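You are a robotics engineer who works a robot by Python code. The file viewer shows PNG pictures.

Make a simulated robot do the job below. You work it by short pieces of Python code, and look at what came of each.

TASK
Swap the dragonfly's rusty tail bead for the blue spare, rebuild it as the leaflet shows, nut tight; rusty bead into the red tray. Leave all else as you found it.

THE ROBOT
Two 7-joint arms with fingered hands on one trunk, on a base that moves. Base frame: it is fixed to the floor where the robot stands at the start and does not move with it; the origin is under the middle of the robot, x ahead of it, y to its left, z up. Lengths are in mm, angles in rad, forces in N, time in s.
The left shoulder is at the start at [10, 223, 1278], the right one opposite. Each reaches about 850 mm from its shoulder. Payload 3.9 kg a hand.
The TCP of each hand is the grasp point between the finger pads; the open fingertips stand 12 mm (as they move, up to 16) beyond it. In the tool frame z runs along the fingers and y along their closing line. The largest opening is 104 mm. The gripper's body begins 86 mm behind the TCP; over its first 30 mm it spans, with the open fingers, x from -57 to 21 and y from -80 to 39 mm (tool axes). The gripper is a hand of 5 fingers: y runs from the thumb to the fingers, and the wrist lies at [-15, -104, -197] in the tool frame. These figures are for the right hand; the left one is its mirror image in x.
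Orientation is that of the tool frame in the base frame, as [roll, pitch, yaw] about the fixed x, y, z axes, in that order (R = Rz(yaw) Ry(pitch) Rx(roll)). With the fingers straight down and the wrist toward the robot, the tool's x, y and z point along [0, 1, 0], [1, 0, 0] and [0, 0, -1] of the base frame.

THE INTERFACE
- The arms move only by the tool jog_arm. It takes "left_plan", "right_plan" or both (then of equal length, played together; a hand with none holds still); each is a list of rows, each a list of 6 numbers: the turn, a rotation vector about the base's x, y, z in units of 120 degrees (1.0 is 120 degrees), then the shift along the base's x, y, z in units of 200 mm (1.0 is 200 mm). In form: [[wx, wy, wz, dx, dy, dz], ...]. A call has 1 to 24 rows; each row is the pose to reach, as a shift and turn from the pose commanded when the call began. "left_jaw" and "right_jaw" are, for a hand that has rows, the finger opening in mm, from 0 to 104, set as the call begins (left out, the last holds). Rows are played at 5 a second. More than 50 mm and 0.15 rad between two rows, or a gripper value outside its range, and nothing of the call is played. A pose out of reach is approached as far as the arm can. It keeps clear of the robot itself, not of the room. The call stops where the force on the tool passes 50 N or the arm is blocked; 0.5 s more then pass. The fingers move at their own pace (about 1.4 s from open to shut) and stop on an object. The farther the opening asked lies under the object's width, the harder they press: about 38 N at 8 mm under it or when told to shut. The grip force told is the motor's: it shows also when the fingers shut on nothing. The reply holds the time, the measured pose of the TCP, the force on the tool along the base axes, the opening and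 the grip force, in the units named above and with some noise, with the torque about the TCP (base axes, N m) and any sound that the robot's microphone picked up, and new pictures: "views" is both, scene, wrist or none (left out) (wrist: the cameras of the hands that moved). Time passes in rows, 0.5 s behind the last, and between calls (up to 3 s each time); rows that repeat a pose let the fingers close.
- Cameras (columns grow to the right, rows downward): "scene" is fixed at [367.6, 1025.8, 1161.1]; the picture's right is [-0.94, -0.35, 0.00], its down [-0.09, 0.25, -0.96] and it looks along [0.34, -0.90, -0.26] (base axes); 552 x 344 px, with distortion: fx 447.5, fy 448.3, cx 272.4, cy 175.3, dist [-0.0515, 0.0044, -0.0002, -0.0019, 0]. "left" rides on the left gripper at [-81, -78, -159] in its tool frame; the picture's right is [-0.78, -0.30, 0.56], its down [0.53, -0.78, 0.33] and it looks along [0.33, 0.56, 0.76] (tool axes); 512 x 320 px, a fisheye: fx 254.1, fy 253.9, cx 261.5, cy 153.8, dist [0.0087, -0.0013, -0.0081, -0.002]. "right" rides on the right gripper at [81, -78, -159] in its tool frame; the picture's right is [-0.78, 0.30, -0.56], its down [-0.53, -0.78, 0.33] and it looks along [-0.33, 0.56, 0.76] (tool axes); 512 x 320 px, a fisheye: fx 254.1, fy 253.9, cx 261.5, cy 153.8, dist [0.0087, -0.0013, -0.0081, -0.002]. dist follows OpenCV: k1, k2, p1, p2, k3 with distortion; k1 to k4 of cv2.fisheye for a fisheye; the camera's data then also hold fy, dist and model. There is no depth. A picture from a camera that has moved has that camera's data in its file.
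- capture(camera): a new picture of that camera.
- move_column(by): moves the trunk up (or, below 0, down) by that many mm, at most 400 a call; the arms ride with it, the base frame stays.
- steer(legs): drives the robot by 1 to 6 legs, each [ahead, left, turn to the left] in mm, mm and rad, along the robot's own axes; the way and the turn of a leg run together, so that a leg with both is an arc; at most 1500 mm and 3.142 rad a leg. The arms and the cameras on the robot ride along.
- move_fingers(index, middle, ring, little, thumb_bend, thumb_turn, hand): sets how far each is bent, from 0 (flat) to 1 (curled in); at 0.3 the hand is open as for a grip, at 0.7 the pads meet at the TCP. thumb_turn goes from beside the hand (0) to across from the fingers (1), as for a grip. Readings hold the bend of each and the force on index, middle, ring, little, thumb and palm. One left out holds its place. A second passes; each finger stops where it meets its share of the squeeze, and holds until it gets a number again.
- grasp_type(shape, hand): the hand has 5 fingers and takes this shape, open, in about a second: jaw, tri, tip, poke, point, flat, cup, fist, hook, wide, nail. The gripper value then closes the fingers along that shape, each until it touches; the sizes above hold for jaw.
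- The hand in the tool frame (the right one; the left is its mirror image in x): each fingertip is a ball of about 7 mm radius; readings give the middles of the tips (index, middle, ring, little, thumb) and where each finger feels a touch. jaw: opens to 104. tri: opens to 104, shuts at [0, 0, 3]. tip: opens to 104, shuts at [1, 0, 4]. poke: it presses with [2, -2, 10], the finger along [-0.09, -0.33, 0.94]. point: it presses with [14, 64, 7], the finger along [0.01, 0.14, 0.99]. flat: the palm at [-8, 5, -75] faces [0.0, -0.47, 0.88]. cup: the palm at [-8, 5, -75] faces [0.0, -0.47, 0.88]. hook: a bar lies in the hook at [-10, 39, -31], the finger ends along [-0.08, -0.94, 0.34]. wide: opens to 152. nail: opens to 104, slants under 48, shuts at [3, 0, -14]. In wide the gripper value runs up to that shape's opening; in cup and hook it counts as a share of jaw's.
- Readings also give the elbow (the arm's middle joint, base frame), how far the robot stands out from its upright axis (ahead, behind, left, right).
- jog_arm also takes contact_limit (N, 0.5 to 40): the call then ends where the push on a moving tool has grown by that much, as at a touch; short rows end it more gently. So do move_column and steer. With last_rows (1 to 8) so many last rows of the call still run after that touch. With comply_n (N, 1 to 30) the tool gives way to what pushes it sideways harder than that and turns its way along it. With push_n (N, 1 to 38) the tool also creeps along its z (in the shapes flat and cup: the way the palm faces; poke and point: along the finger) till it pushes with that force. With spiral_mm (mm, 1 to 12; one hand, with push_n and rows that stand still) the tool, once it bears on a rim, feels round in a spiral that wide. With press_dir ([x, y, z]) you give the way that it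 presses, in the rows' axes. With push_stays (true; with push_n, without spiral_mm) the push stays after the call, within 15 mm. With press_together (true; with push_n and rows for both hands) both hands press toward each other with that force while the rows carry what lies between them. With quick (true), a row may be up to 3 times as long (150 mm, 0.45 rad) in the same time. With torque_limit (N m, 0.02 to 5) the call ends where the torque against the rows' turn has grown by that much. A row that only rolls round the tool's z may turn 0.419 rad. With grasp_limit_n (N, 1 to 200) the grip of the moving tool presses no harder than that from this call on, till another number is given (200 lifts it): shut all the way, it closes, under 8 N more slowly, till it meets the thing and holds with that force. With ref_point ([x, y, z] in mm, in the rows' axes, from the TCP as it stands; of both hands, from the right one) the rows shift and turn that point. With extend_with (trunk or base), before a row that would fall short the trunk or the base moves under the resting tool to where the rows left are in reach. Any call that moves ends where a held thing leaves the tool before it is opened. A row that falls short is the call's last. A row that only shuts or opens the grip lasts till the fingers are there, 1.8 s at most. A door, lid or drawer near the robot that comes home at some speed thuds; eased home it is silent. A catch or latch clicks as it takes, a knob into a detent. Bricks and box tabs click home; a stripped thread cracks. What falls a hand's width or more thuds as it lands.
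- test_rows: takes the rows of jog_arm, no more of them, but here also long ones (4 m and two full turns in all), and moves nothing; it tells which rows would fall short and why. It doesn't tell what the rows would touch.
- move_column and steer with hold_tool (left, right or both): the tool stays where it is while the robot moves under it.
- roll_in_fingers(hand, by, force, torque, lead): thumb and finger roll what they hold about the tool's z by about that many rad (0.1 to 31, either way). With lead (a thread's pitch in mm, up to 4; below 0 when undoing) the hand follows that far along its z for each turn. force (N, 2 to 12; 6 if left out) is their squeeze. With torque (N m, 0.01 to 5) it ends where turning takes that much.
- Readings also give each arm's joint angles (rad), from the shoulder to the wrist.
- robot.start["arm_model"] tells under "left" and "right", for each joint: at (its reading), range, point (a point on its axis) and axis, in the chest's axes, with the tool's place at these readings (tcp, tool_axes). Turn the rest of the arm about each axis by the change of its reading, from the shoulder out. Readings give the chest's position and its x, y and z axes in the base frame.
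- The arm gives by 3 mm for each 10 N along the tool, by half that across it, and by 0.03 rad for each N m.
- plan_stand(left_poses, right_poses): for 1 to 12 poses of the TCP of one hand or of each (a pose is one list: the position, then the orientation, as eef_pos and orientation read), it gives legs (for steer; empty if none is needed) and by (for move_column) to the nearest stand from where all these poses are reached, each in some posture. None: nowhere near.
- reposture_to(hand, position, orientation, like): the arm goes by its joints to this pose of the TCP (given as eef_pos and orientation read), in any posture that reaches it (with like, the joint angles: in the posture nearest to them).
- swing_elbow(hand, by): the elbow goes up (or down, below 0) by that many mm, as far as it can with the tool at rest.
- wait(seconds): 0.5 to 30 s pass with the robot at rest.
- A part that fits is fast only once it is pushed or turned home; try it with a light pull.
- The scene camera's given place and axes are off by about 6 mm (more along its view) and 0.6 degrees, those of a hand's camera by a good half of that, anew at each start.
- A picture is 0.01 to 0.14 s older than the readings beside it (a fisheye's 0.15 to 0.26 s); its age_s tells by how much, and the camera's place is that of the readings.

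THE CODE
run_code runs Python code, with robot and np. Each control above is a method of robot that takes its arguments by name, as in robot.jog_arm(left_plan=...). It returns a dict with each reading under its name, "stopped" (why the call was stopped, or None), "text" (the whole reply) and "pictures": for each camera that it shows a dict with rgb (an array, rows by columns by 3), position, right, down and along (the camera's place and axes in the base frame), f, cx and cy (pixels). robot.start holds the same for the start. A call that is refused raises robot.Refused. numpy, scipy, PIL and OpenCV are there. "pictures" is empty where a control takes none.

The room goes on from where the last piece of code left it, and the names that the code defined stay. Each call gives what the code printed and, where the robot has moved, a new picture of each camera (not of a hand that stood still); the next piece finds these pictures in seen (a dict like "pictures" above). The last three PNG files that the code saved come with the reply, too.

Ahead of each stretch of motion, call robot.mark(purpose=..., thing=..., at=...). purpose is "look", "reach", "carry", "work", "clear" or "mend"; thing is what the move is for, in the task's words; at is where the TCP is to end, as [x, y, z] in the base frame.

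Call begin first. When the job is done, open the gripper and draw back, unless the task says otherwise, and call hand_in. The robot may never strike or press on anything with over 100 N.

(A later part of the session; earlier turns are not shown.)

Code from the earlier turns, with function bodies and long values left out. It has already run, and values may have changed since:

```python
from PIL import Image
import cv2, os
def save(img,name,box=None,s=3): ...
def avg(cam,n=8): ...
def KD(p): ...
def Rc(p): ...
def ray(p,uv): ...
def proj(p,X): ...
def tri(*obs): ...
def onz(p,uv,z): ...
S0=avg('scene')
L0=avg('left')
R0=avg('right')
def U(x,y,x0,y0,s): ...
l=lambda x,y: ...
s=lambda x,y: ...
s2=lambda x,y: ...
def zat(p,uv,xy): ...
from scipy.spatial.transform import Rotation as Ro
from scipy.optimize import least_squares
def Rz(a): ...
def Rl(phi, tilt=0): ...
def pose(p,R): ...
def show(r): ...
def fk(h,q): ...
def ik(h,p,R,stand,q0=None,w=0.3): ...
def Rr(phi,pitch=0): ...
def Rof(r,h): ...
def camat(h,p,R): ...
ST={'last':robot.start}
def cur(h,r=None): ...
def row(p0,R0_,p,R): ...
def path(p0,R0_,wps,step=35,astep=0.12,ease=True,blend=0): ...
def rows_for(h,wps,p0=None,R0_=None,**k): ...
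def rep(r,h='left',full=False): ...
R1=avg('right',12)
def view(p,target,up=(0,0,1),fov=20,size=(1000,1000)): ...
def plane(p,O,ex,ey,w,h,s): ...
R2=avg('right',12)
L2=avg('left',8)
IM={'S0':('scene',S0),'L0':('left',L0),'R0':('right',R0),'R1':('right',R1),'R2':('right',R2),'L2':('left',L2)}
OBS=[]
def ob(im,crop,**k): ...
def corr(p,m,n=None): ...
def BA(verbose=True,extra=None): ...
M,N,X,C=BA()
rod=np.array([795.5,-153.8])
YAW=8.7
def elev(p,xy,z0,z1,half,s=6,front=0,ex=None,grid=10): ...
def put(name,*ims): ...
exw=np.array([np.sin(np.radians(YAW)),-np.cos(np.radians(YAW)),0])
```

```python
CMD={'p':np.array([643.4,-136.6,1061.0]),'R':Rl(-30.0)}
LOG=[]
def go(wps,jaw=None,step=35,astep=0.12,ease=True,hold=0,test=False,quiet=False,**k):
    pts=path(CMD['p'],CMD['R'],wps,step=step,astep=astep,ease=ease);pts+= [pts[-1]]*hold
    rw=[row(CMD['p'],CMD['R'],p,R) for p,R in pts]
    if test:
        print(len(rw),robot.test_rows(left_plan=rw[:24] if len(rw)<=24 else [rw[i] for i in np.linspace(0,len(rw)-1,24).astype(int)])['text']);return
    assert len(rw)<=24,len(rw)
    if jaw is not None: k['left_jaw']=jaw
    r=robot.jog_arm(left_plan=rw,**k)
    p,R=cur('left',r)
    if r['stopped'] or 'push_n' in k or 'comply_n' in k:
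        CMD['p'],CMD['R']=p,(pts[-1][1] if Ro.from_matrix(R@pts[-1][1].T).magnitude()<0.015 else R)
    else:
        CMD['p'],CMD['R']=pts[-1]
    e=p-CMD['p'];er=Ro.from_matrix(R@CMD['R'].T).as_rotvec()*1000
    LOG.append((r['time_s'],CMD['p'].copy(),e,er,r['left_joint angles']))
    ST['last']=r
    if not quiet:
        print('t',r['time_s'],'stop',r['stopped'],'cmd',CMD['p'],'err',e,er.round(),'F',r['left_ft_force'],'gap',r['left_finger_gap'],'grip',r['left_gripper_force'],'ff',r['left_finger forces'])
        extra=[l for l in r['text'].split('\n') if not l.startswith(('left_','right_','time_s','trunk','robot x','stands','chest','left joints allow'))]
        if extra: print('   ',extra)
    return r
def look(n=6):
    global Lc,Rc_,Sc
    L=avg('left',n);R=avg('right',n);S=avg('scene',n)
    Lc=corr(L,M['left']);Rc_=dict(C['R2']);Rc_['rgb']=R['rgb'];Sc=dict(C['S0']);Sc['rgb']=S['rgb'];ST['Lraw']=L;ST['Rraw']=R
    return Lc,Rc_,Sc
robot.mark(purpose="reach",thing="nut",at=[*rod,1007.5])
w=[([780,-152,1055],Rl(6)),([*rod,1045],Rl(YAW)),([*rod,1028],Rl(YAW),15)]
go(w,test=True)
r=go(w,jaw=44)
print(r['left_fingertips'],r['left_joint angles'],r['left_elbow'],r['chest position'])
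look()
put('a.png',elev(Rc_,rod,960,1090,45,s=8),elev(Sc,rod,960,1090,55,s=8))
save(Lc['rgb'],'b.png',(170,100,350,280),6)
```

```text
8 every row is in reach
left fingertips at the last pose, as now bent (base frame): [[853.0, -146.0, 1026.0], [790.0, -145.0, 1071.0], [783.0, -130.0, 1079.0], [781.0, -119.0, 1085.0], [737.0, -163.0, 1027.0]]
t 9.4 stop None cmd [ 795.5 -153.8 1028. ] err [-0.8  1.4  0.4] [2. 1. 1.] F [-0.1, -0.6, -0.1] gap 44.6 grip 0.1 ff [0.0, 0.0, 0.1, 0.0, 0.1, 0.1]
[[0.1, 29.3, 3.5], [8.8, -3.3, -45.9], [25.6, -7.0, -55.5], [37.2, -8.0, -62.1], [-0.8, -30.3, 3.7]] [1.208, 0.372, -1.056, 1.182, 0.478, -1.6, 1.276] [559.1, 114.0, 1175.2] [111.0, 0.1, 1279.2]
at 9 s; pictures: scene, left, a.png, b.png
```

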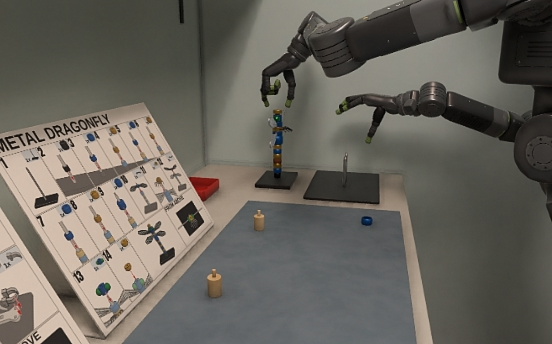

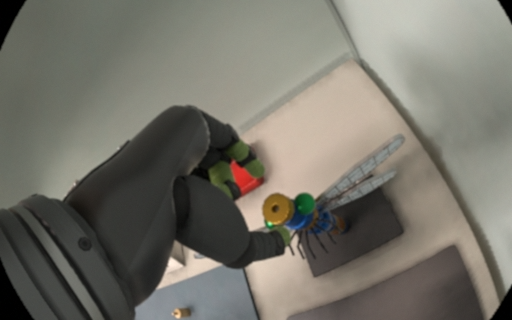

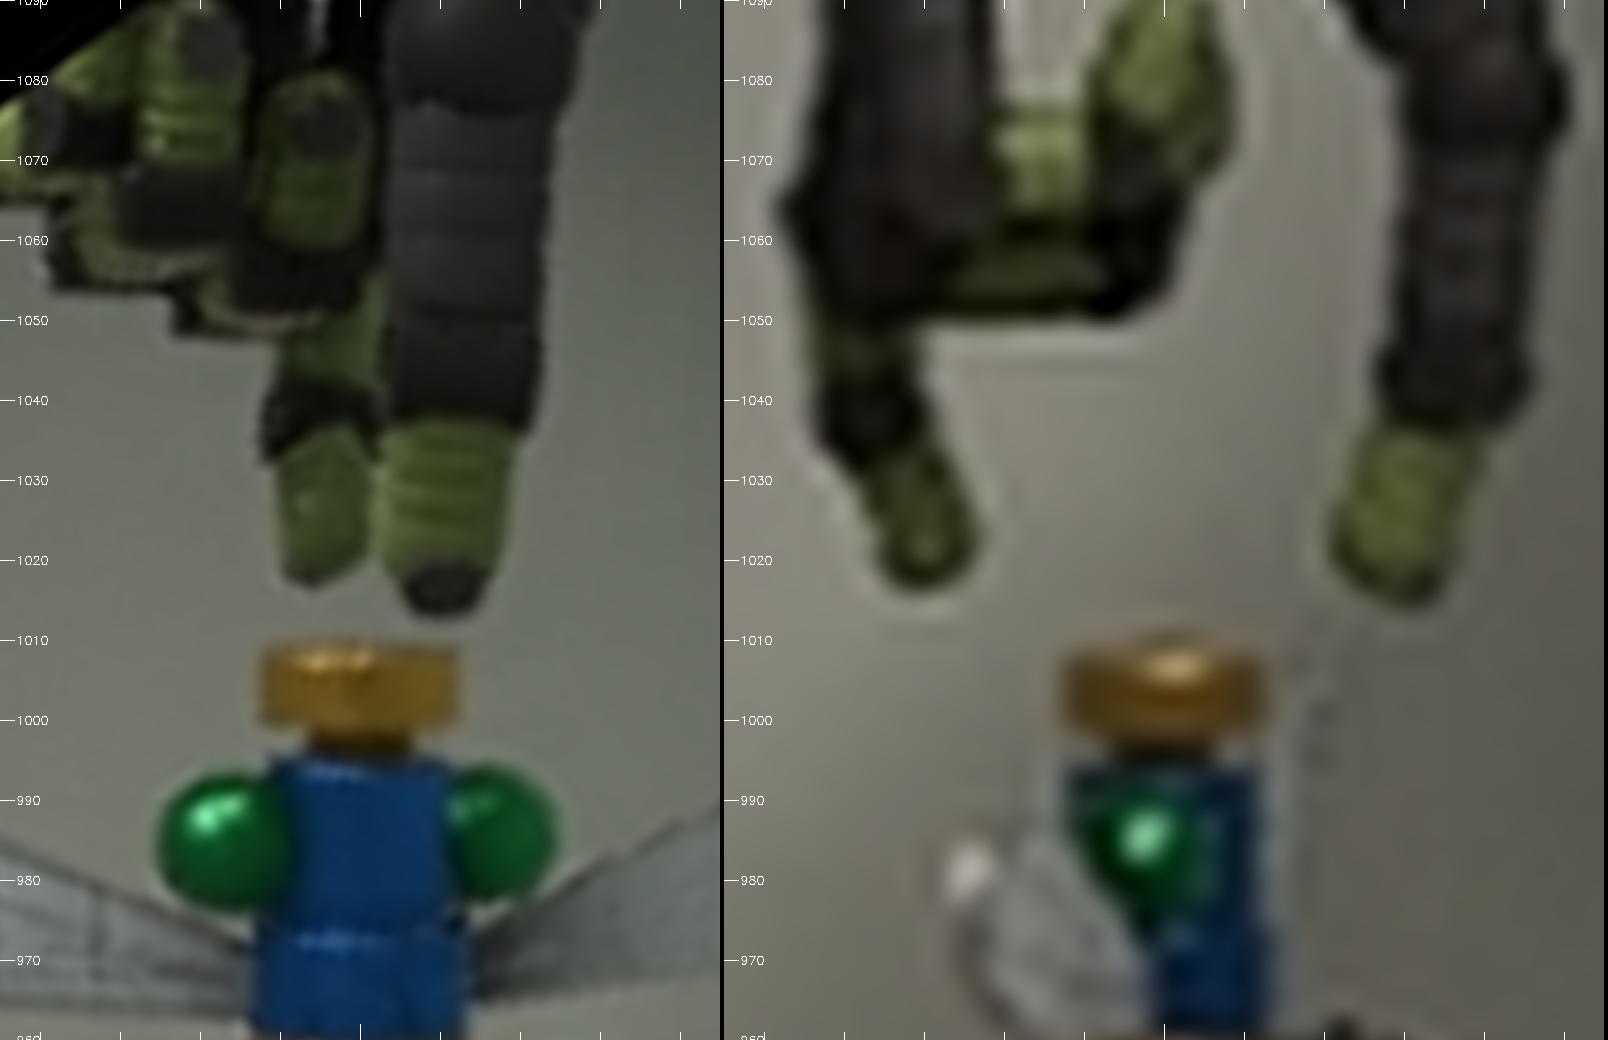

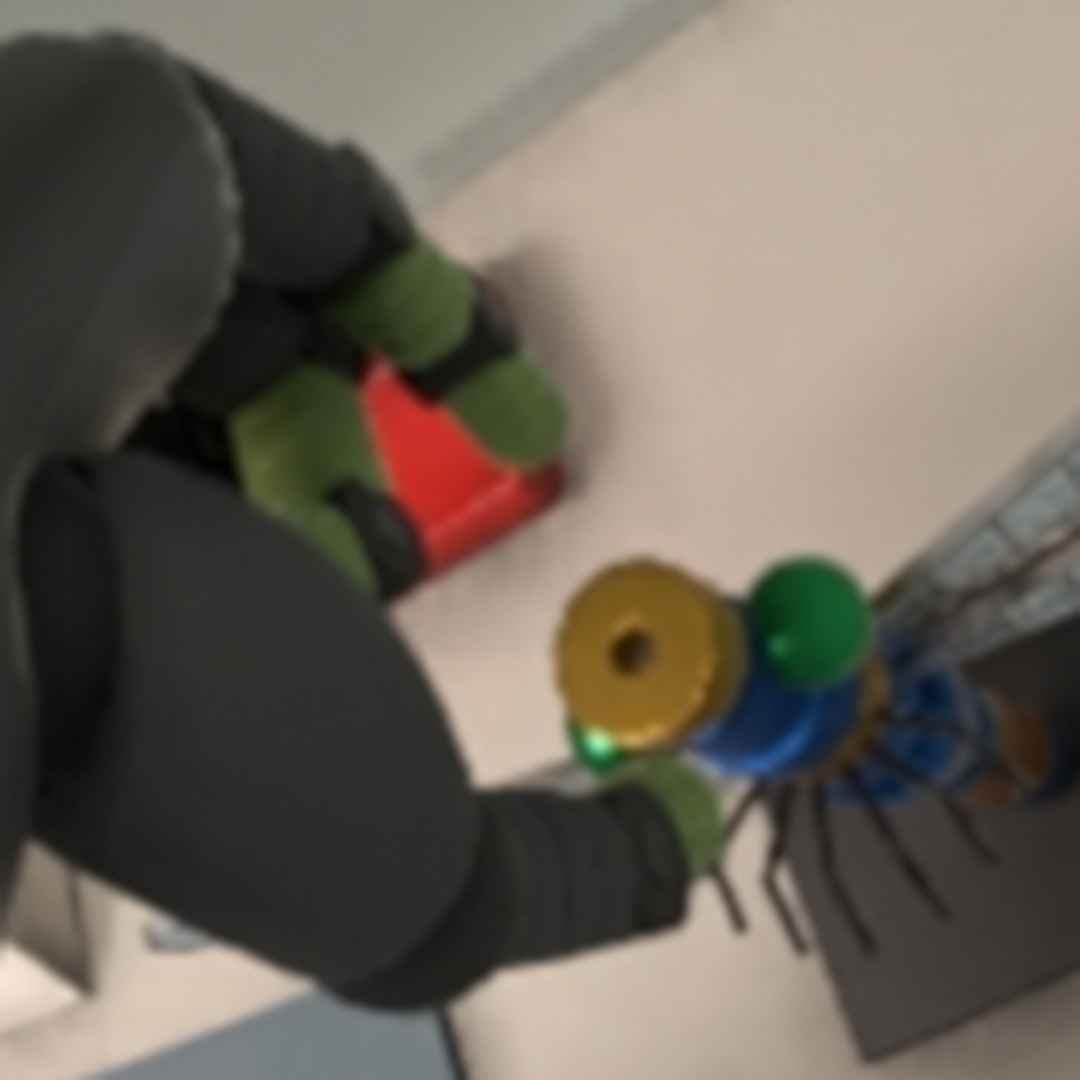

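```python
print(onz(Lc,U(634,652,170,100,6),1009), onz(Lc,U(812,622,170,100,6),985.2))
L3=ST['Lraw']
eu=np.array([np.cos(np.radians(YAW)),np.sin(np.radians(YAW)),0]);ev=np.array([-eu[1],eu[0],0]);ez=np.array([0,0,1.])
rodc=np.array([*rod,0])+1.5*ev-0.6*eu
r=go([(rodc+1008*ez,Rl(YAW),10)])
look()
put('a.png',elev(Rc_,rod,960,1060,45,s=8),elev(Sc,rod,960,1060,55,s=8))
save(Lc['rgb'],'b.png',(200,130,330,260),8)
```

```text
[ 792.6 -153.6 1009. ] [ 795.4 -170.1  985.2]
t 10.7 stop None cmd [ 794.7 -152.4 1008. ] err [-0.5 -0.7  0.9] [2. 1. 1.] F [0.1, 0.4, -0.6] gap 44.6 grip 0.0 ff [0.1, 0.0, 0.0, 0.0, 0.0, 0.1]
at 11 s; pictures: scene, left, a.png, b.png
```

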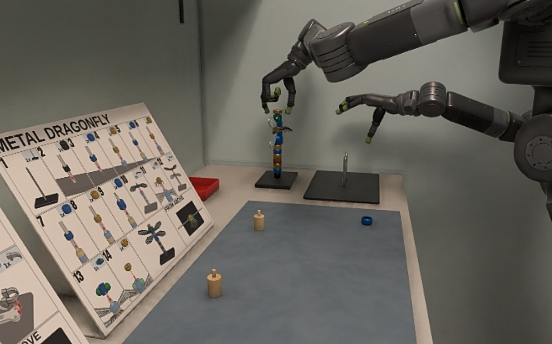

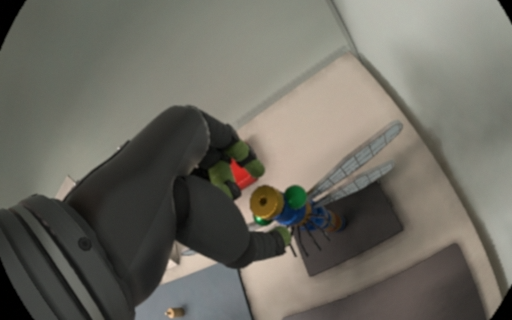

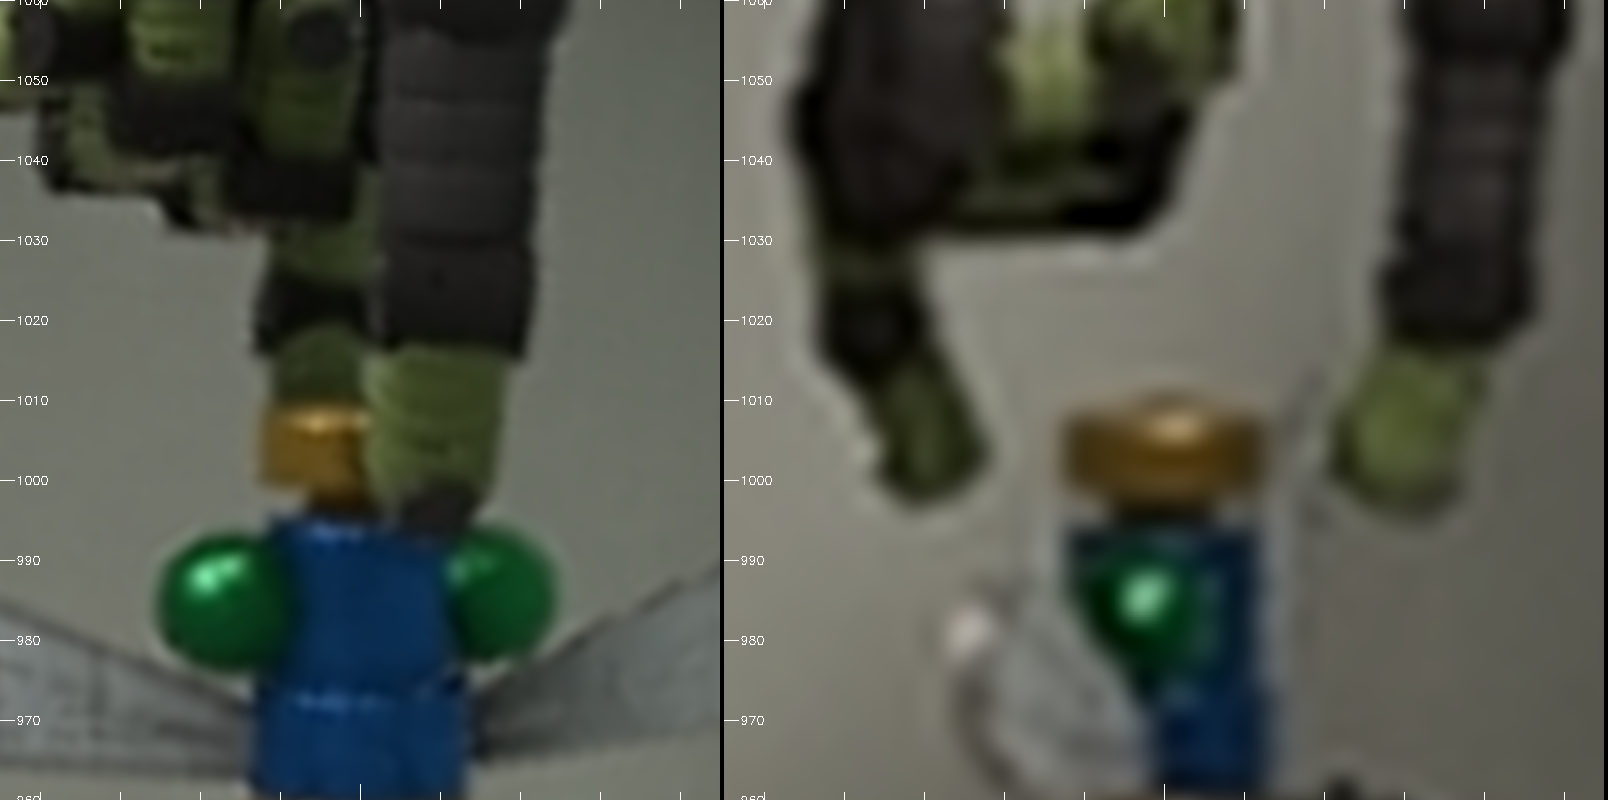

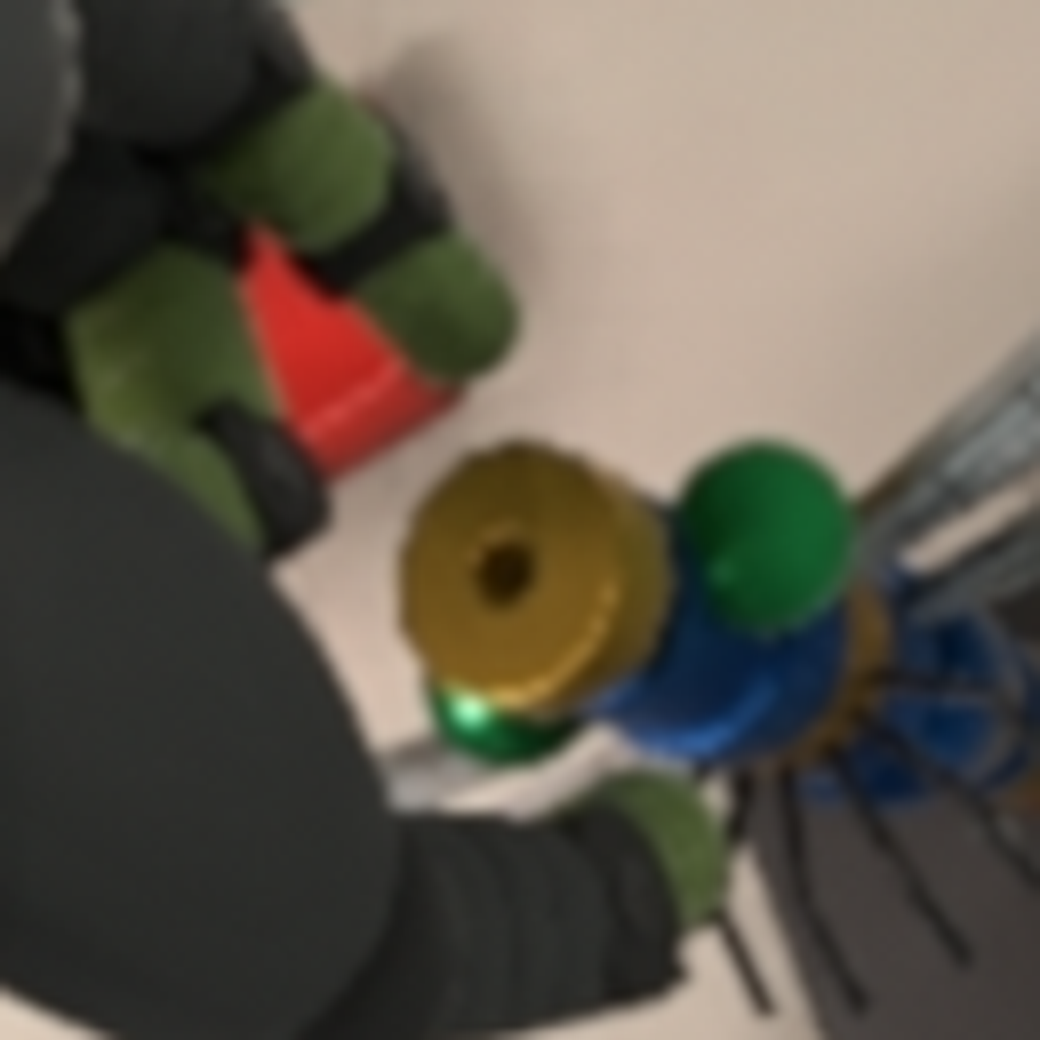

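```python
L4=ST['Lraw'];R4=Rc_;S4=Sc
IM['L3']=('left',L3);IM['L4']=('left',L4)
robot.mark(purpose="work",thing="nut (unscrew)",at=[794.7,-152.4,1010])
r=robot.roll_in_fingers(hand='left',by=-12.6,force=8,lead=-1.0);rep(r)
print(r['left_fingertips'])
look()
put('a.png',elev(Rc_,rod,960,1060,45,s=8),elev(Sc,rod,960,1060,55,s=8))
save(Lc['rgb'],'b.png',(200,110,420,290),5)
```

```text
t 48.1 stop the grip shut on nothing | left [792.8, -149.5, 1022.2] [179.8   0.4 129.1] F [1.3, 0.2, 1.7] M [0.0, -0.04, -0.02] gap 5.2 grip 0.7 ff [1.7, 0.0, 0.0, 0.0, 0.4, 0.0]
    ['fingers rolled: -4.73', 'strokes: 5', 'stopped: the grip shut on nothing']
[[-1.5, 10.5, 4.8], [8.6, -3.8, -46.6], [25.6, -7.0, -55.5], [35.3, -7.8, -62.4], [-0.6, -12.6, 3.0]]
at 48 s; pictures: scene, right, left, a.png, b.png
```

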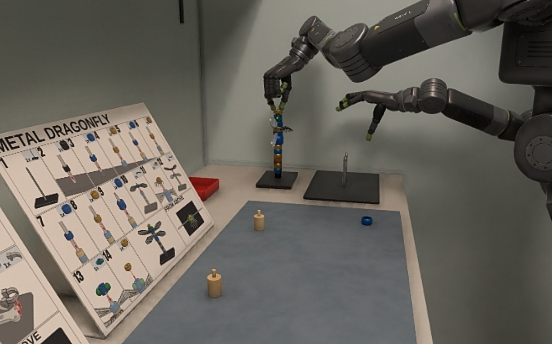

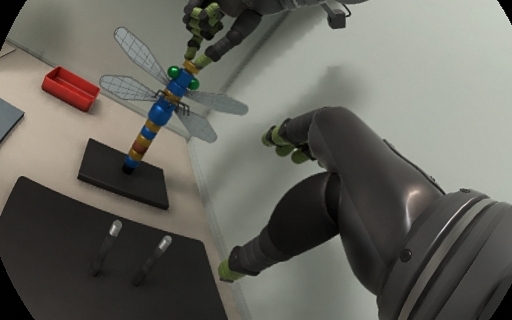

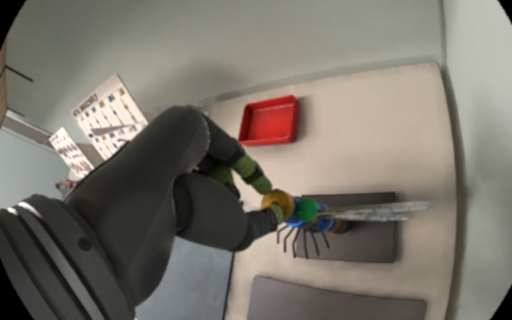

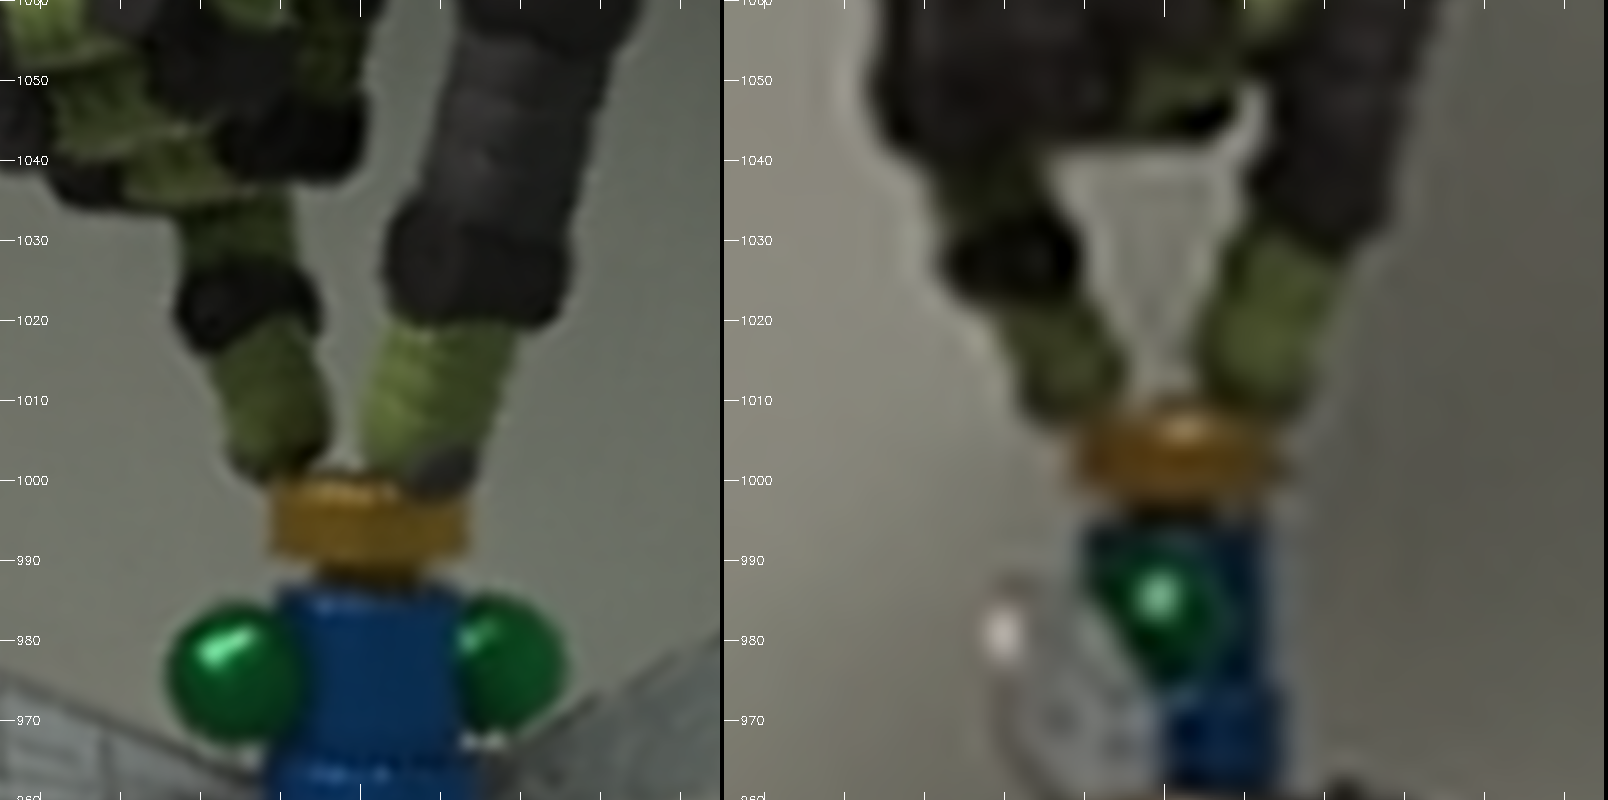

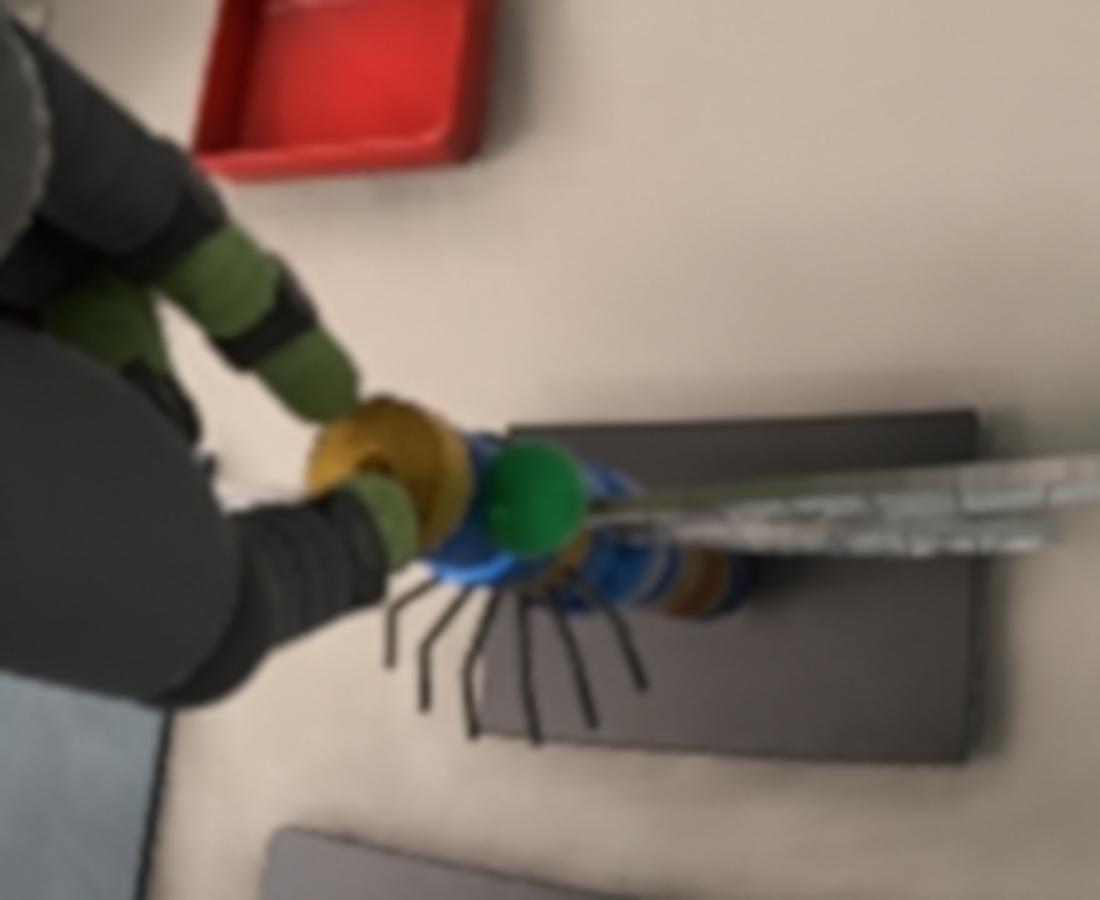

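```python
print(r['text'])
def cmp(a,b,box,s):
    f=lambda im:np.array(Image.fromarray(im).crop(box).resize(((box[2]-box[0])*s,(box[3]-box[1])*s),Image.LANCZOS))
    A,B=f(a),f(b);D=np.clip(128+2*(B.astype(int)-A),0,255).astype(np.uint8);return A,B,D
put('a.png',*cmp(S4['rgb'],Sc['rgb'],(250,100,305,195),10))
Rn=corr(ST['Rraw'],M['right']);print(Rn['position'],C['R2']['position'])
put('b.png',elev(R4,rod,790,1030,120,s=3,ex=exw),elev(Rn,rod,790,1030,120,s=3,ex=exw))
def top(p,z,c,half,s=4):
    O=np.array([c[0],c[1],z])+half*eu+half*ev
    im=plane(p,O,-ev,-eu,2*half,2*half,s).copy();n=int(half*s)
    cv2.line(im,(n-8,n),(n+8,n),(255,255,255),1);cv2.line(im,(n,n-8),(n,n+8),(255,255,255),1);return im
put('c.png',top(corr(L4,M['left']),811,rod,100),top(Lc,811,rod,100))
```

```text
time_s: 48.1
left_eef_pos: [792.8, -149.5, 1022.2]
left_orientation: [3.138, 0.007, 2.254]
left_ft_force: [1.3, 0.2, 1.7]
left_moment: [0.0, -0.04, -0.02]
left_finger_gap: 5.2
left_gripper_force: 0.7
left_shape: tip
left_bend: [0.66, 0.93, 0.95, 0.96, 0.66, 1.0]
left_finger forces: [1.7, 0.0, 0.0, 0.0, 0.4, 0.0]
left_fingertips: [[-1.5, 10.5, 4.8], [8.6, -3.8, -46.6], [25.6, -7.0, -55.5], [35.3, -7.8, -62.4], [-0.6, -12.6, 3.0]]
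left_touch: [[-1.3, 8.5, 11.8], -, -, -, [-0.3, -13.0, 10.5]]
left_joint angles: [1.178, 0.136, -0.826, 0.892, 0.152, -1.831, 1.557]
left_elbow: [535.7, 44.5, 1167.5]
right_eef_pos: [590.6, -228.1, 974.6]
right_orientation: [2.443, 0.001, 1.401]
right_ft_force: [-0.1, -0.2, -0.8]
right_moment: [0.0, 0.0, 0.03]
right_finger_gap: 103.7
right_gripper_force: 0.1
right_shape: jaw
right_bend: [0.3, 0.3, 0.3, 0.3, 0.3, 0.97]
right_finger forces: [0.0, 0.0, 0.1, 0.0, 0.0, 0.1]
right_fingertips: [[6.1, 58.0, 3.1], [-10.7, 58.8, 4.3], [-28.4, 58.8, -0.8], [-43.5, 57.0, -18.6], [0.3, -59.4, 2.5]]
right_joint angles: [0.298, 0.161, -0.791, 1.843, -0.428, -0.775, 0.731]
right_elbow: [106.4, -302.2, 972.5]
trunk travel left (down, up): [-393.0, -1.0]
robot x, y, heading: [136.1, -12.8, -0.526]
stands out: [673.0, 298.0, 333.0, 329.0]
chest position: [110.6, -0.1, 1279.2]
chest axes: [[0.8666, -0.4989, -0.0016], [0.4989, 0.8666, -0.0003], [0.0015, -0.0006, 1.0]]
fingers rolled: -4.73
strokes: 5
stopped: the grip shut on nothing
[ 440.4 -123.1 1046.1] [ 441.8 -122.5 1036.5]
at 48 s; pictures: a.png, b.png, c.png
```

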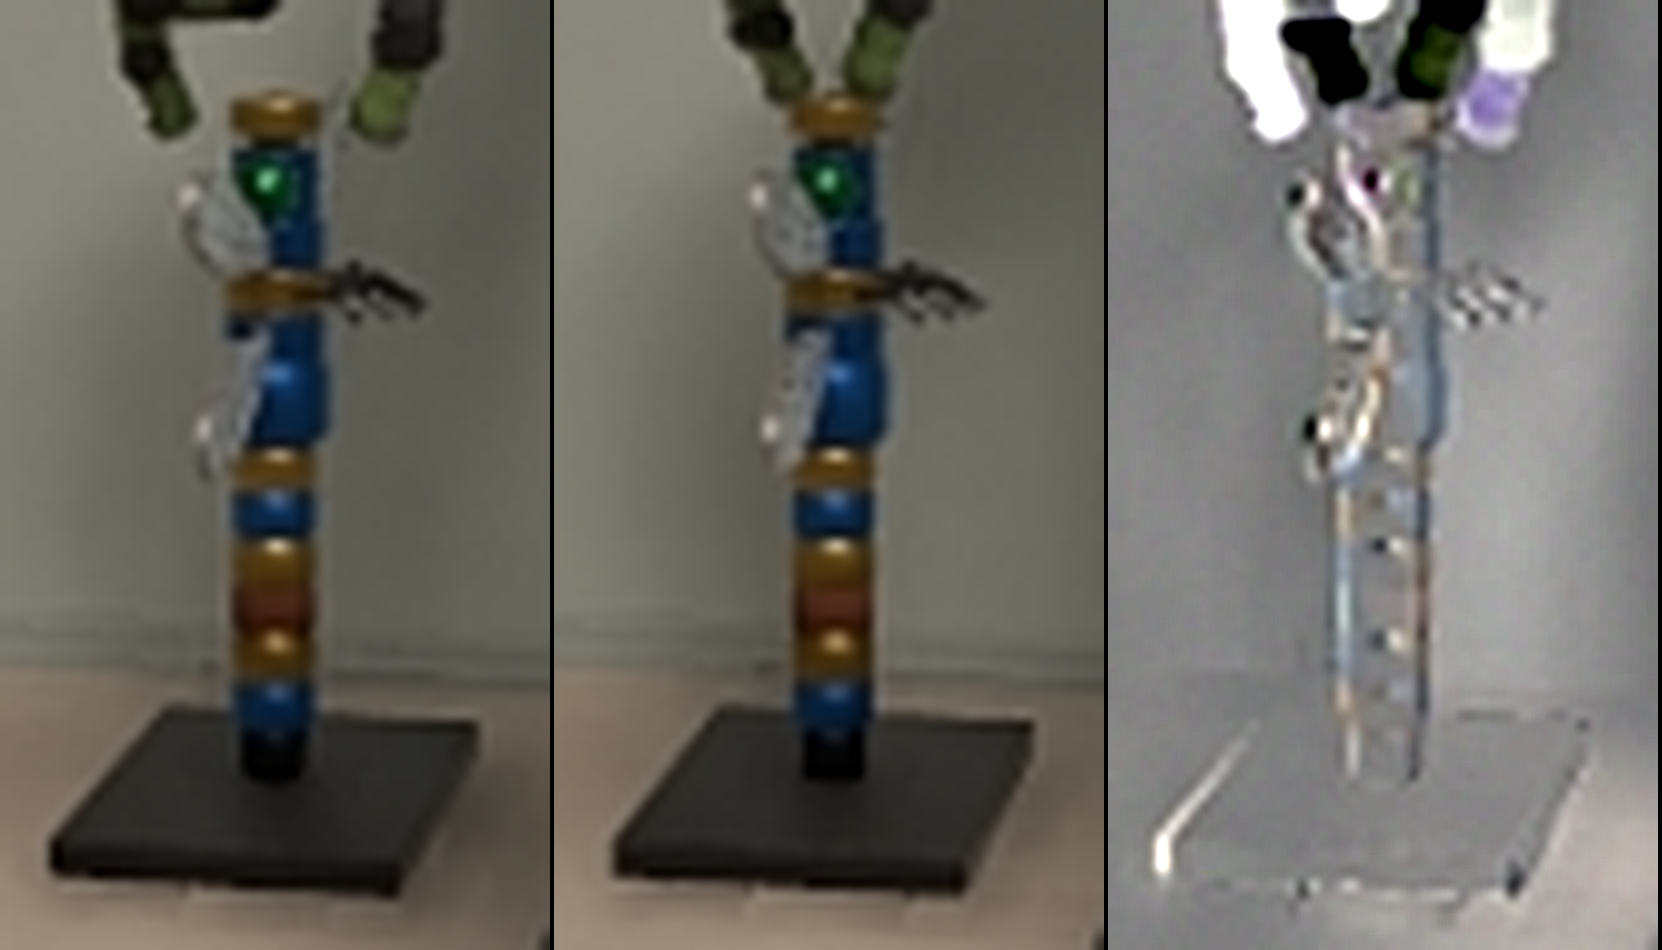

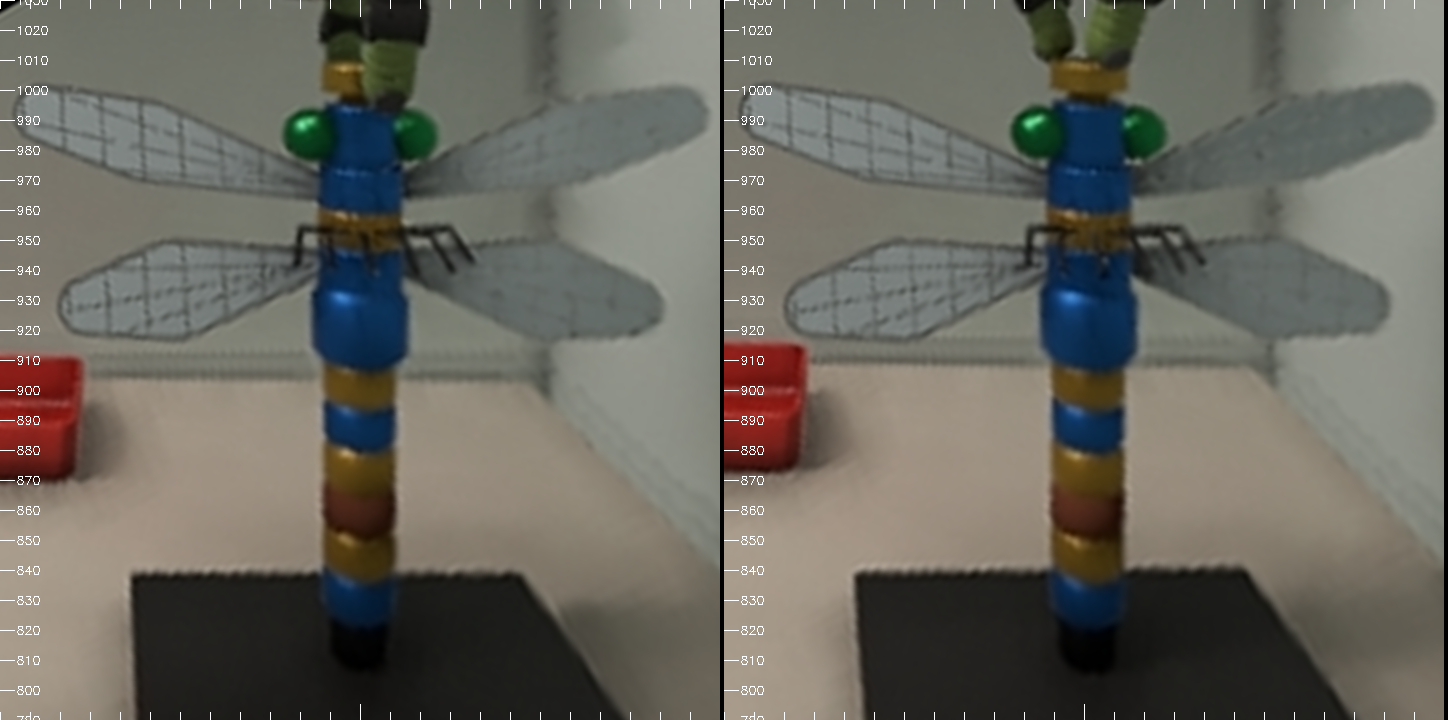

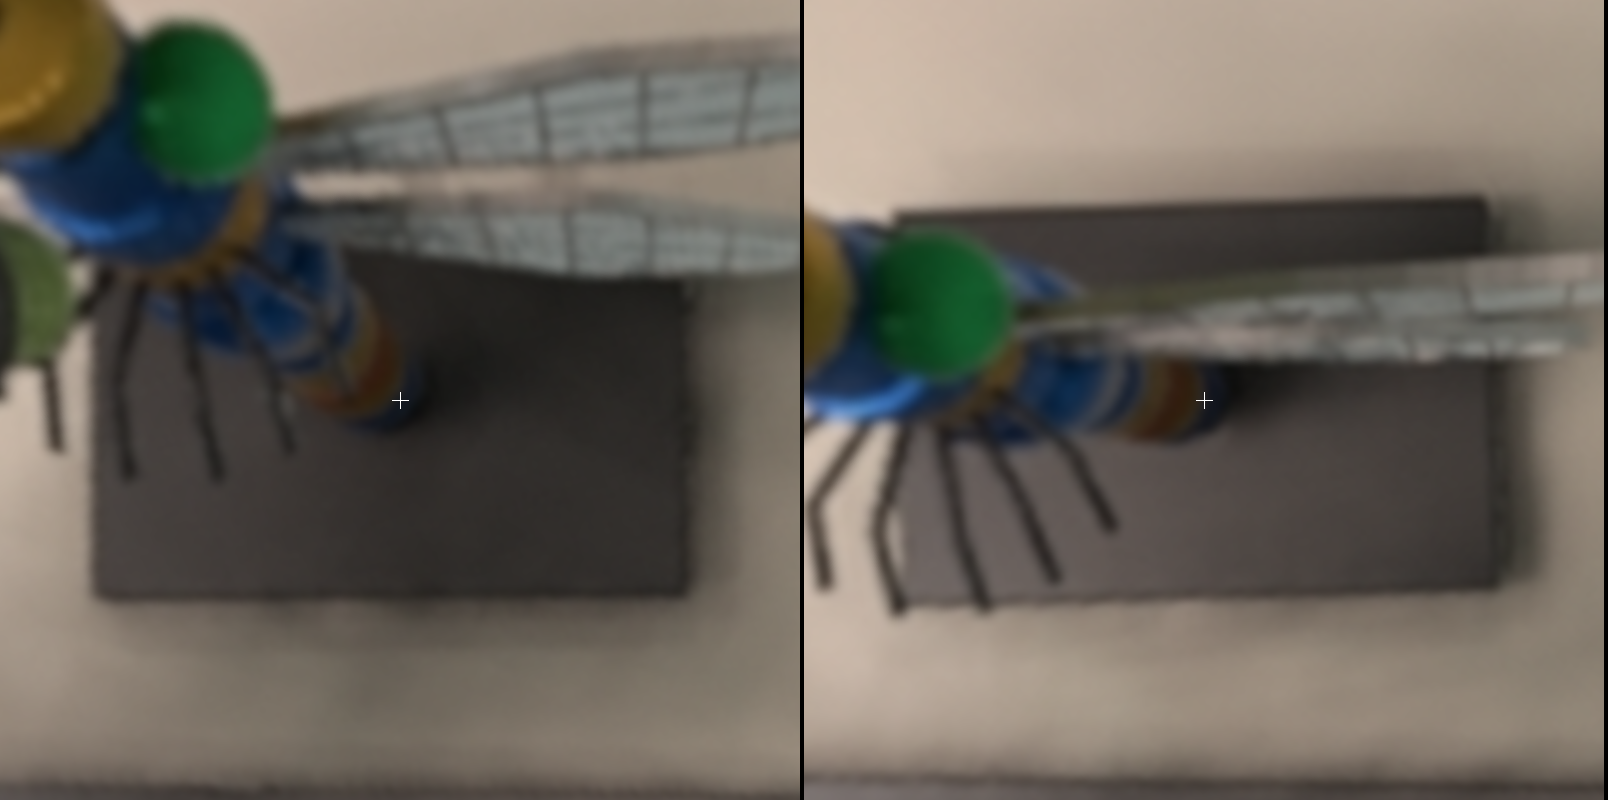

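```python
Rraw=avg('right',16);Rn=corr(Rraw,M['right'])
rod2=rod+np.array([-1,-1.3])
a=elev(R2c:=C['R2'],rod,970,1020,30,s=14,grid=2);b=elev(Rn,rod2,970,1020,30,s=14,grid=2)
put('a.png',a,b)
def prof(p,xy,lat,z0=975,z1=1015):
    d=np.array(xy)-p['position'][:2];d/=np.linalg.norm(d);ex=np.array([d[1],-d[0],0])
    zs=np.arange(z0,z1,0.25);out=[]
    for l_ in lat:
        dep=np.sqrt(max(12.5**2-l_**2,0))
        Xs=np.c_[np.tile(np.array(xy)+ex[:2]*l_-d*dep,(len(zs),1)),zs]
        uv=proj(p,Xs).astype(np.float32)
        out.append(cv2.remap(p['rgb'].astype(np.float32),uv[:,:1],uv[:,1:],cv2.INTER_CUBIC)[:,0])
    return zs,np.mean(out,0)
for p,xy in ((C['R2'],rod),(Rn,rod2)):
    zs,pr=prof(p,xy,[-4,-2,0,2,4],955,1015)
    print(' '.join(f'{z:.0f}:{c[0]:.0f}/{c[2]:.0f}' for z,c in zip(zs[::4],pr[::4]) if z<965 or z>990))
```

```text
955:61/17 956:70/19 957:76/17 958:80/15 959:103/40 960:109/62 961:79/62 962:40/58 963:19/65 964:13/76 991:10/86 992:9/86 993:12/89 994:29/98 995:41/91 996:34/55 997:30/23 998:35/6 999:57/10 1000:82/23 1001:100/32 1002:104/30 1003:103/27 1004:103/26 1005:102/24 1006:102/20 1007:119/34 1008:143/62 1009:139/71 1010:121/74 1011:111/84 1012:109/96 1013:107/100 1014:107/101
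955:64/26 956:64/24 957:70/23 958:74/21 959:78/21 960:87/33 961:89/51 962:70/60 963:40/62 964:18/68 991:10/83 992:10/83 993:9/83 994:9/83 995:20/88 996:33/85 997:33/62 998:30/32 999:34/13 1000:46/8 1001:67/17 1002:86/27 1003:91/27 1004:90/24 1005:90/23 1006:88/21 1007:86/18 1008:95/28 1009:110/46 1010:100/48 1011:72/34 1012:65/40 1013:82/64 1014:92/74
at 48 s; pictures: a.png
```

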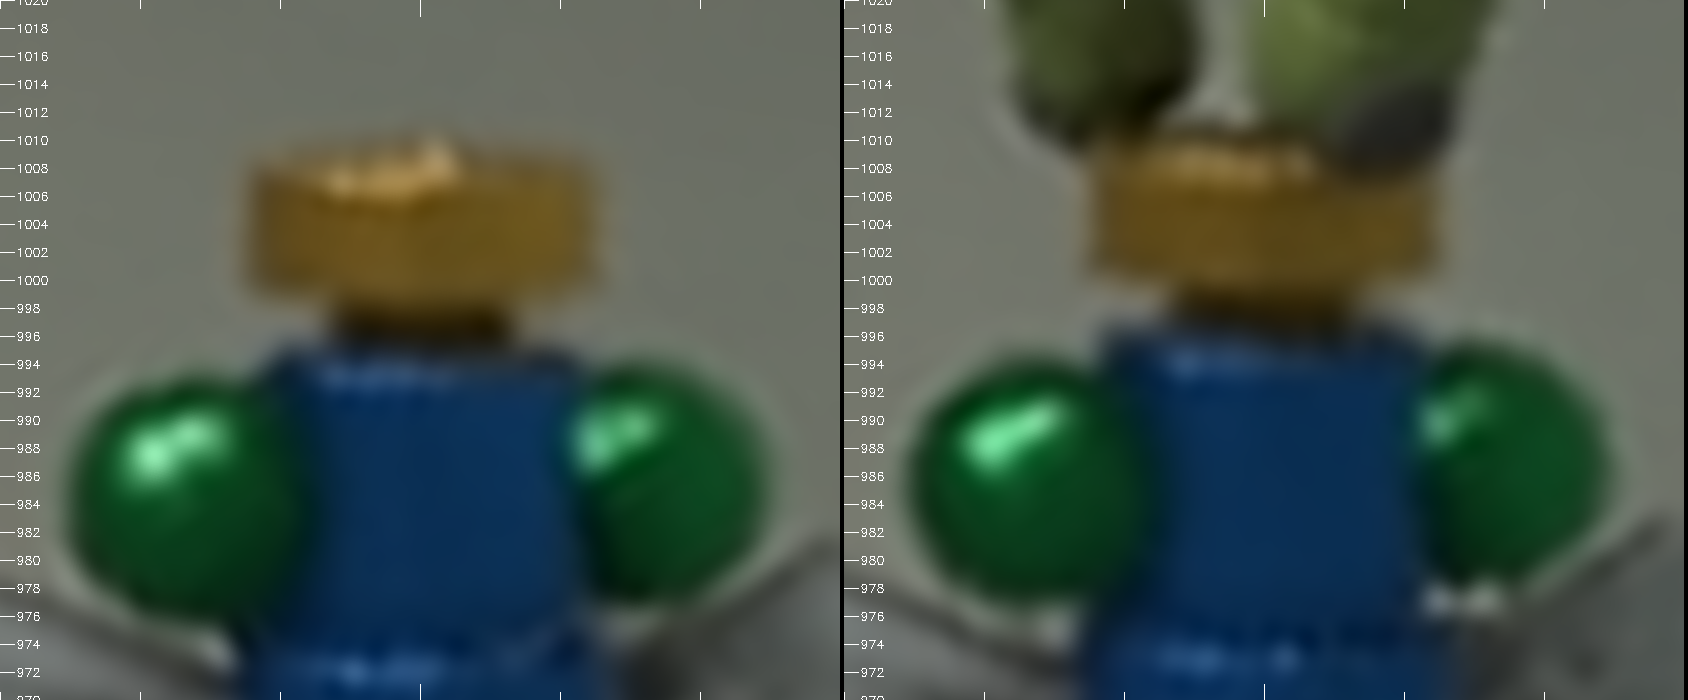

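```python
IM['L5']=('left',ST['Lraw'])
CMD['p']=np.array([792.8,-149.7,1022.0]);CMD['R']=Rof(r,'left')
rodc=rodc+np.array([-1.0,-1.3,0])
w=[(rodc+1026*ez,Rl(30)),(rodc+1026*ez,Rl(-70)),(rodc+1022*ez,Rl(-85))]
go(w,astep=0.2,test=True)
robot.mark(purpose="mend",thing="nut (grip anew after the fingers slid off)",at=list(rodc+1008.5*ez))
r=go(w,jaw=44,astep=0.14)
print(r['left_joint angles'],r['right_eef_pos'],r['chest position'])
def look(n=6):
    global Lc,Rc_,Sc
    L=avg('left',n);R=avg('right',n);S=avg('scene',n)
    Lc=corr(L,M['left']);Rc_=corr(R,M['right']);Sc=dict(C['S0']);Sc['rgb']=S['rgb'];ST['Lraw']=L;ST['Rraw']=R
look()
put('a.png',elev(Rc_,rod,960,1060,45,s=8),elev(Sc,rod,960,1060,55,s=8))
save(Lc['rgb'],'b.png',(200,130,330,260),8)
```

```text
12 every row is in reach
left fingertips at the last pose, as now bent (base frame): [[794.0, -163.0, 1016.0], [803.0, -148.0, 1068.0], [819.0, -144.0, 1077.0], [830.0, -142.0, 1083.0], [793.0, -140.0, 1018.0]]
t 52.8 stop None cmd [ 793.7 -153.7 1022. ] err [ 1.4  0.7 -0.9] [-2. -1. -2.] F [-0.3, -0.3, -0.1] gap 43.7 grip 0.2 ff [0.1, 0.0, 0.0, 0.0, 0.0, 0.1]
[1.162, 0.422, -0.724, 0.855, 1.292, -1.302, -0.789] [591.0, -227.6, 974.5] [111.3, 0.4, 1278.9]
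at 53 s; pictures: scene, left, a.png, b.png
```

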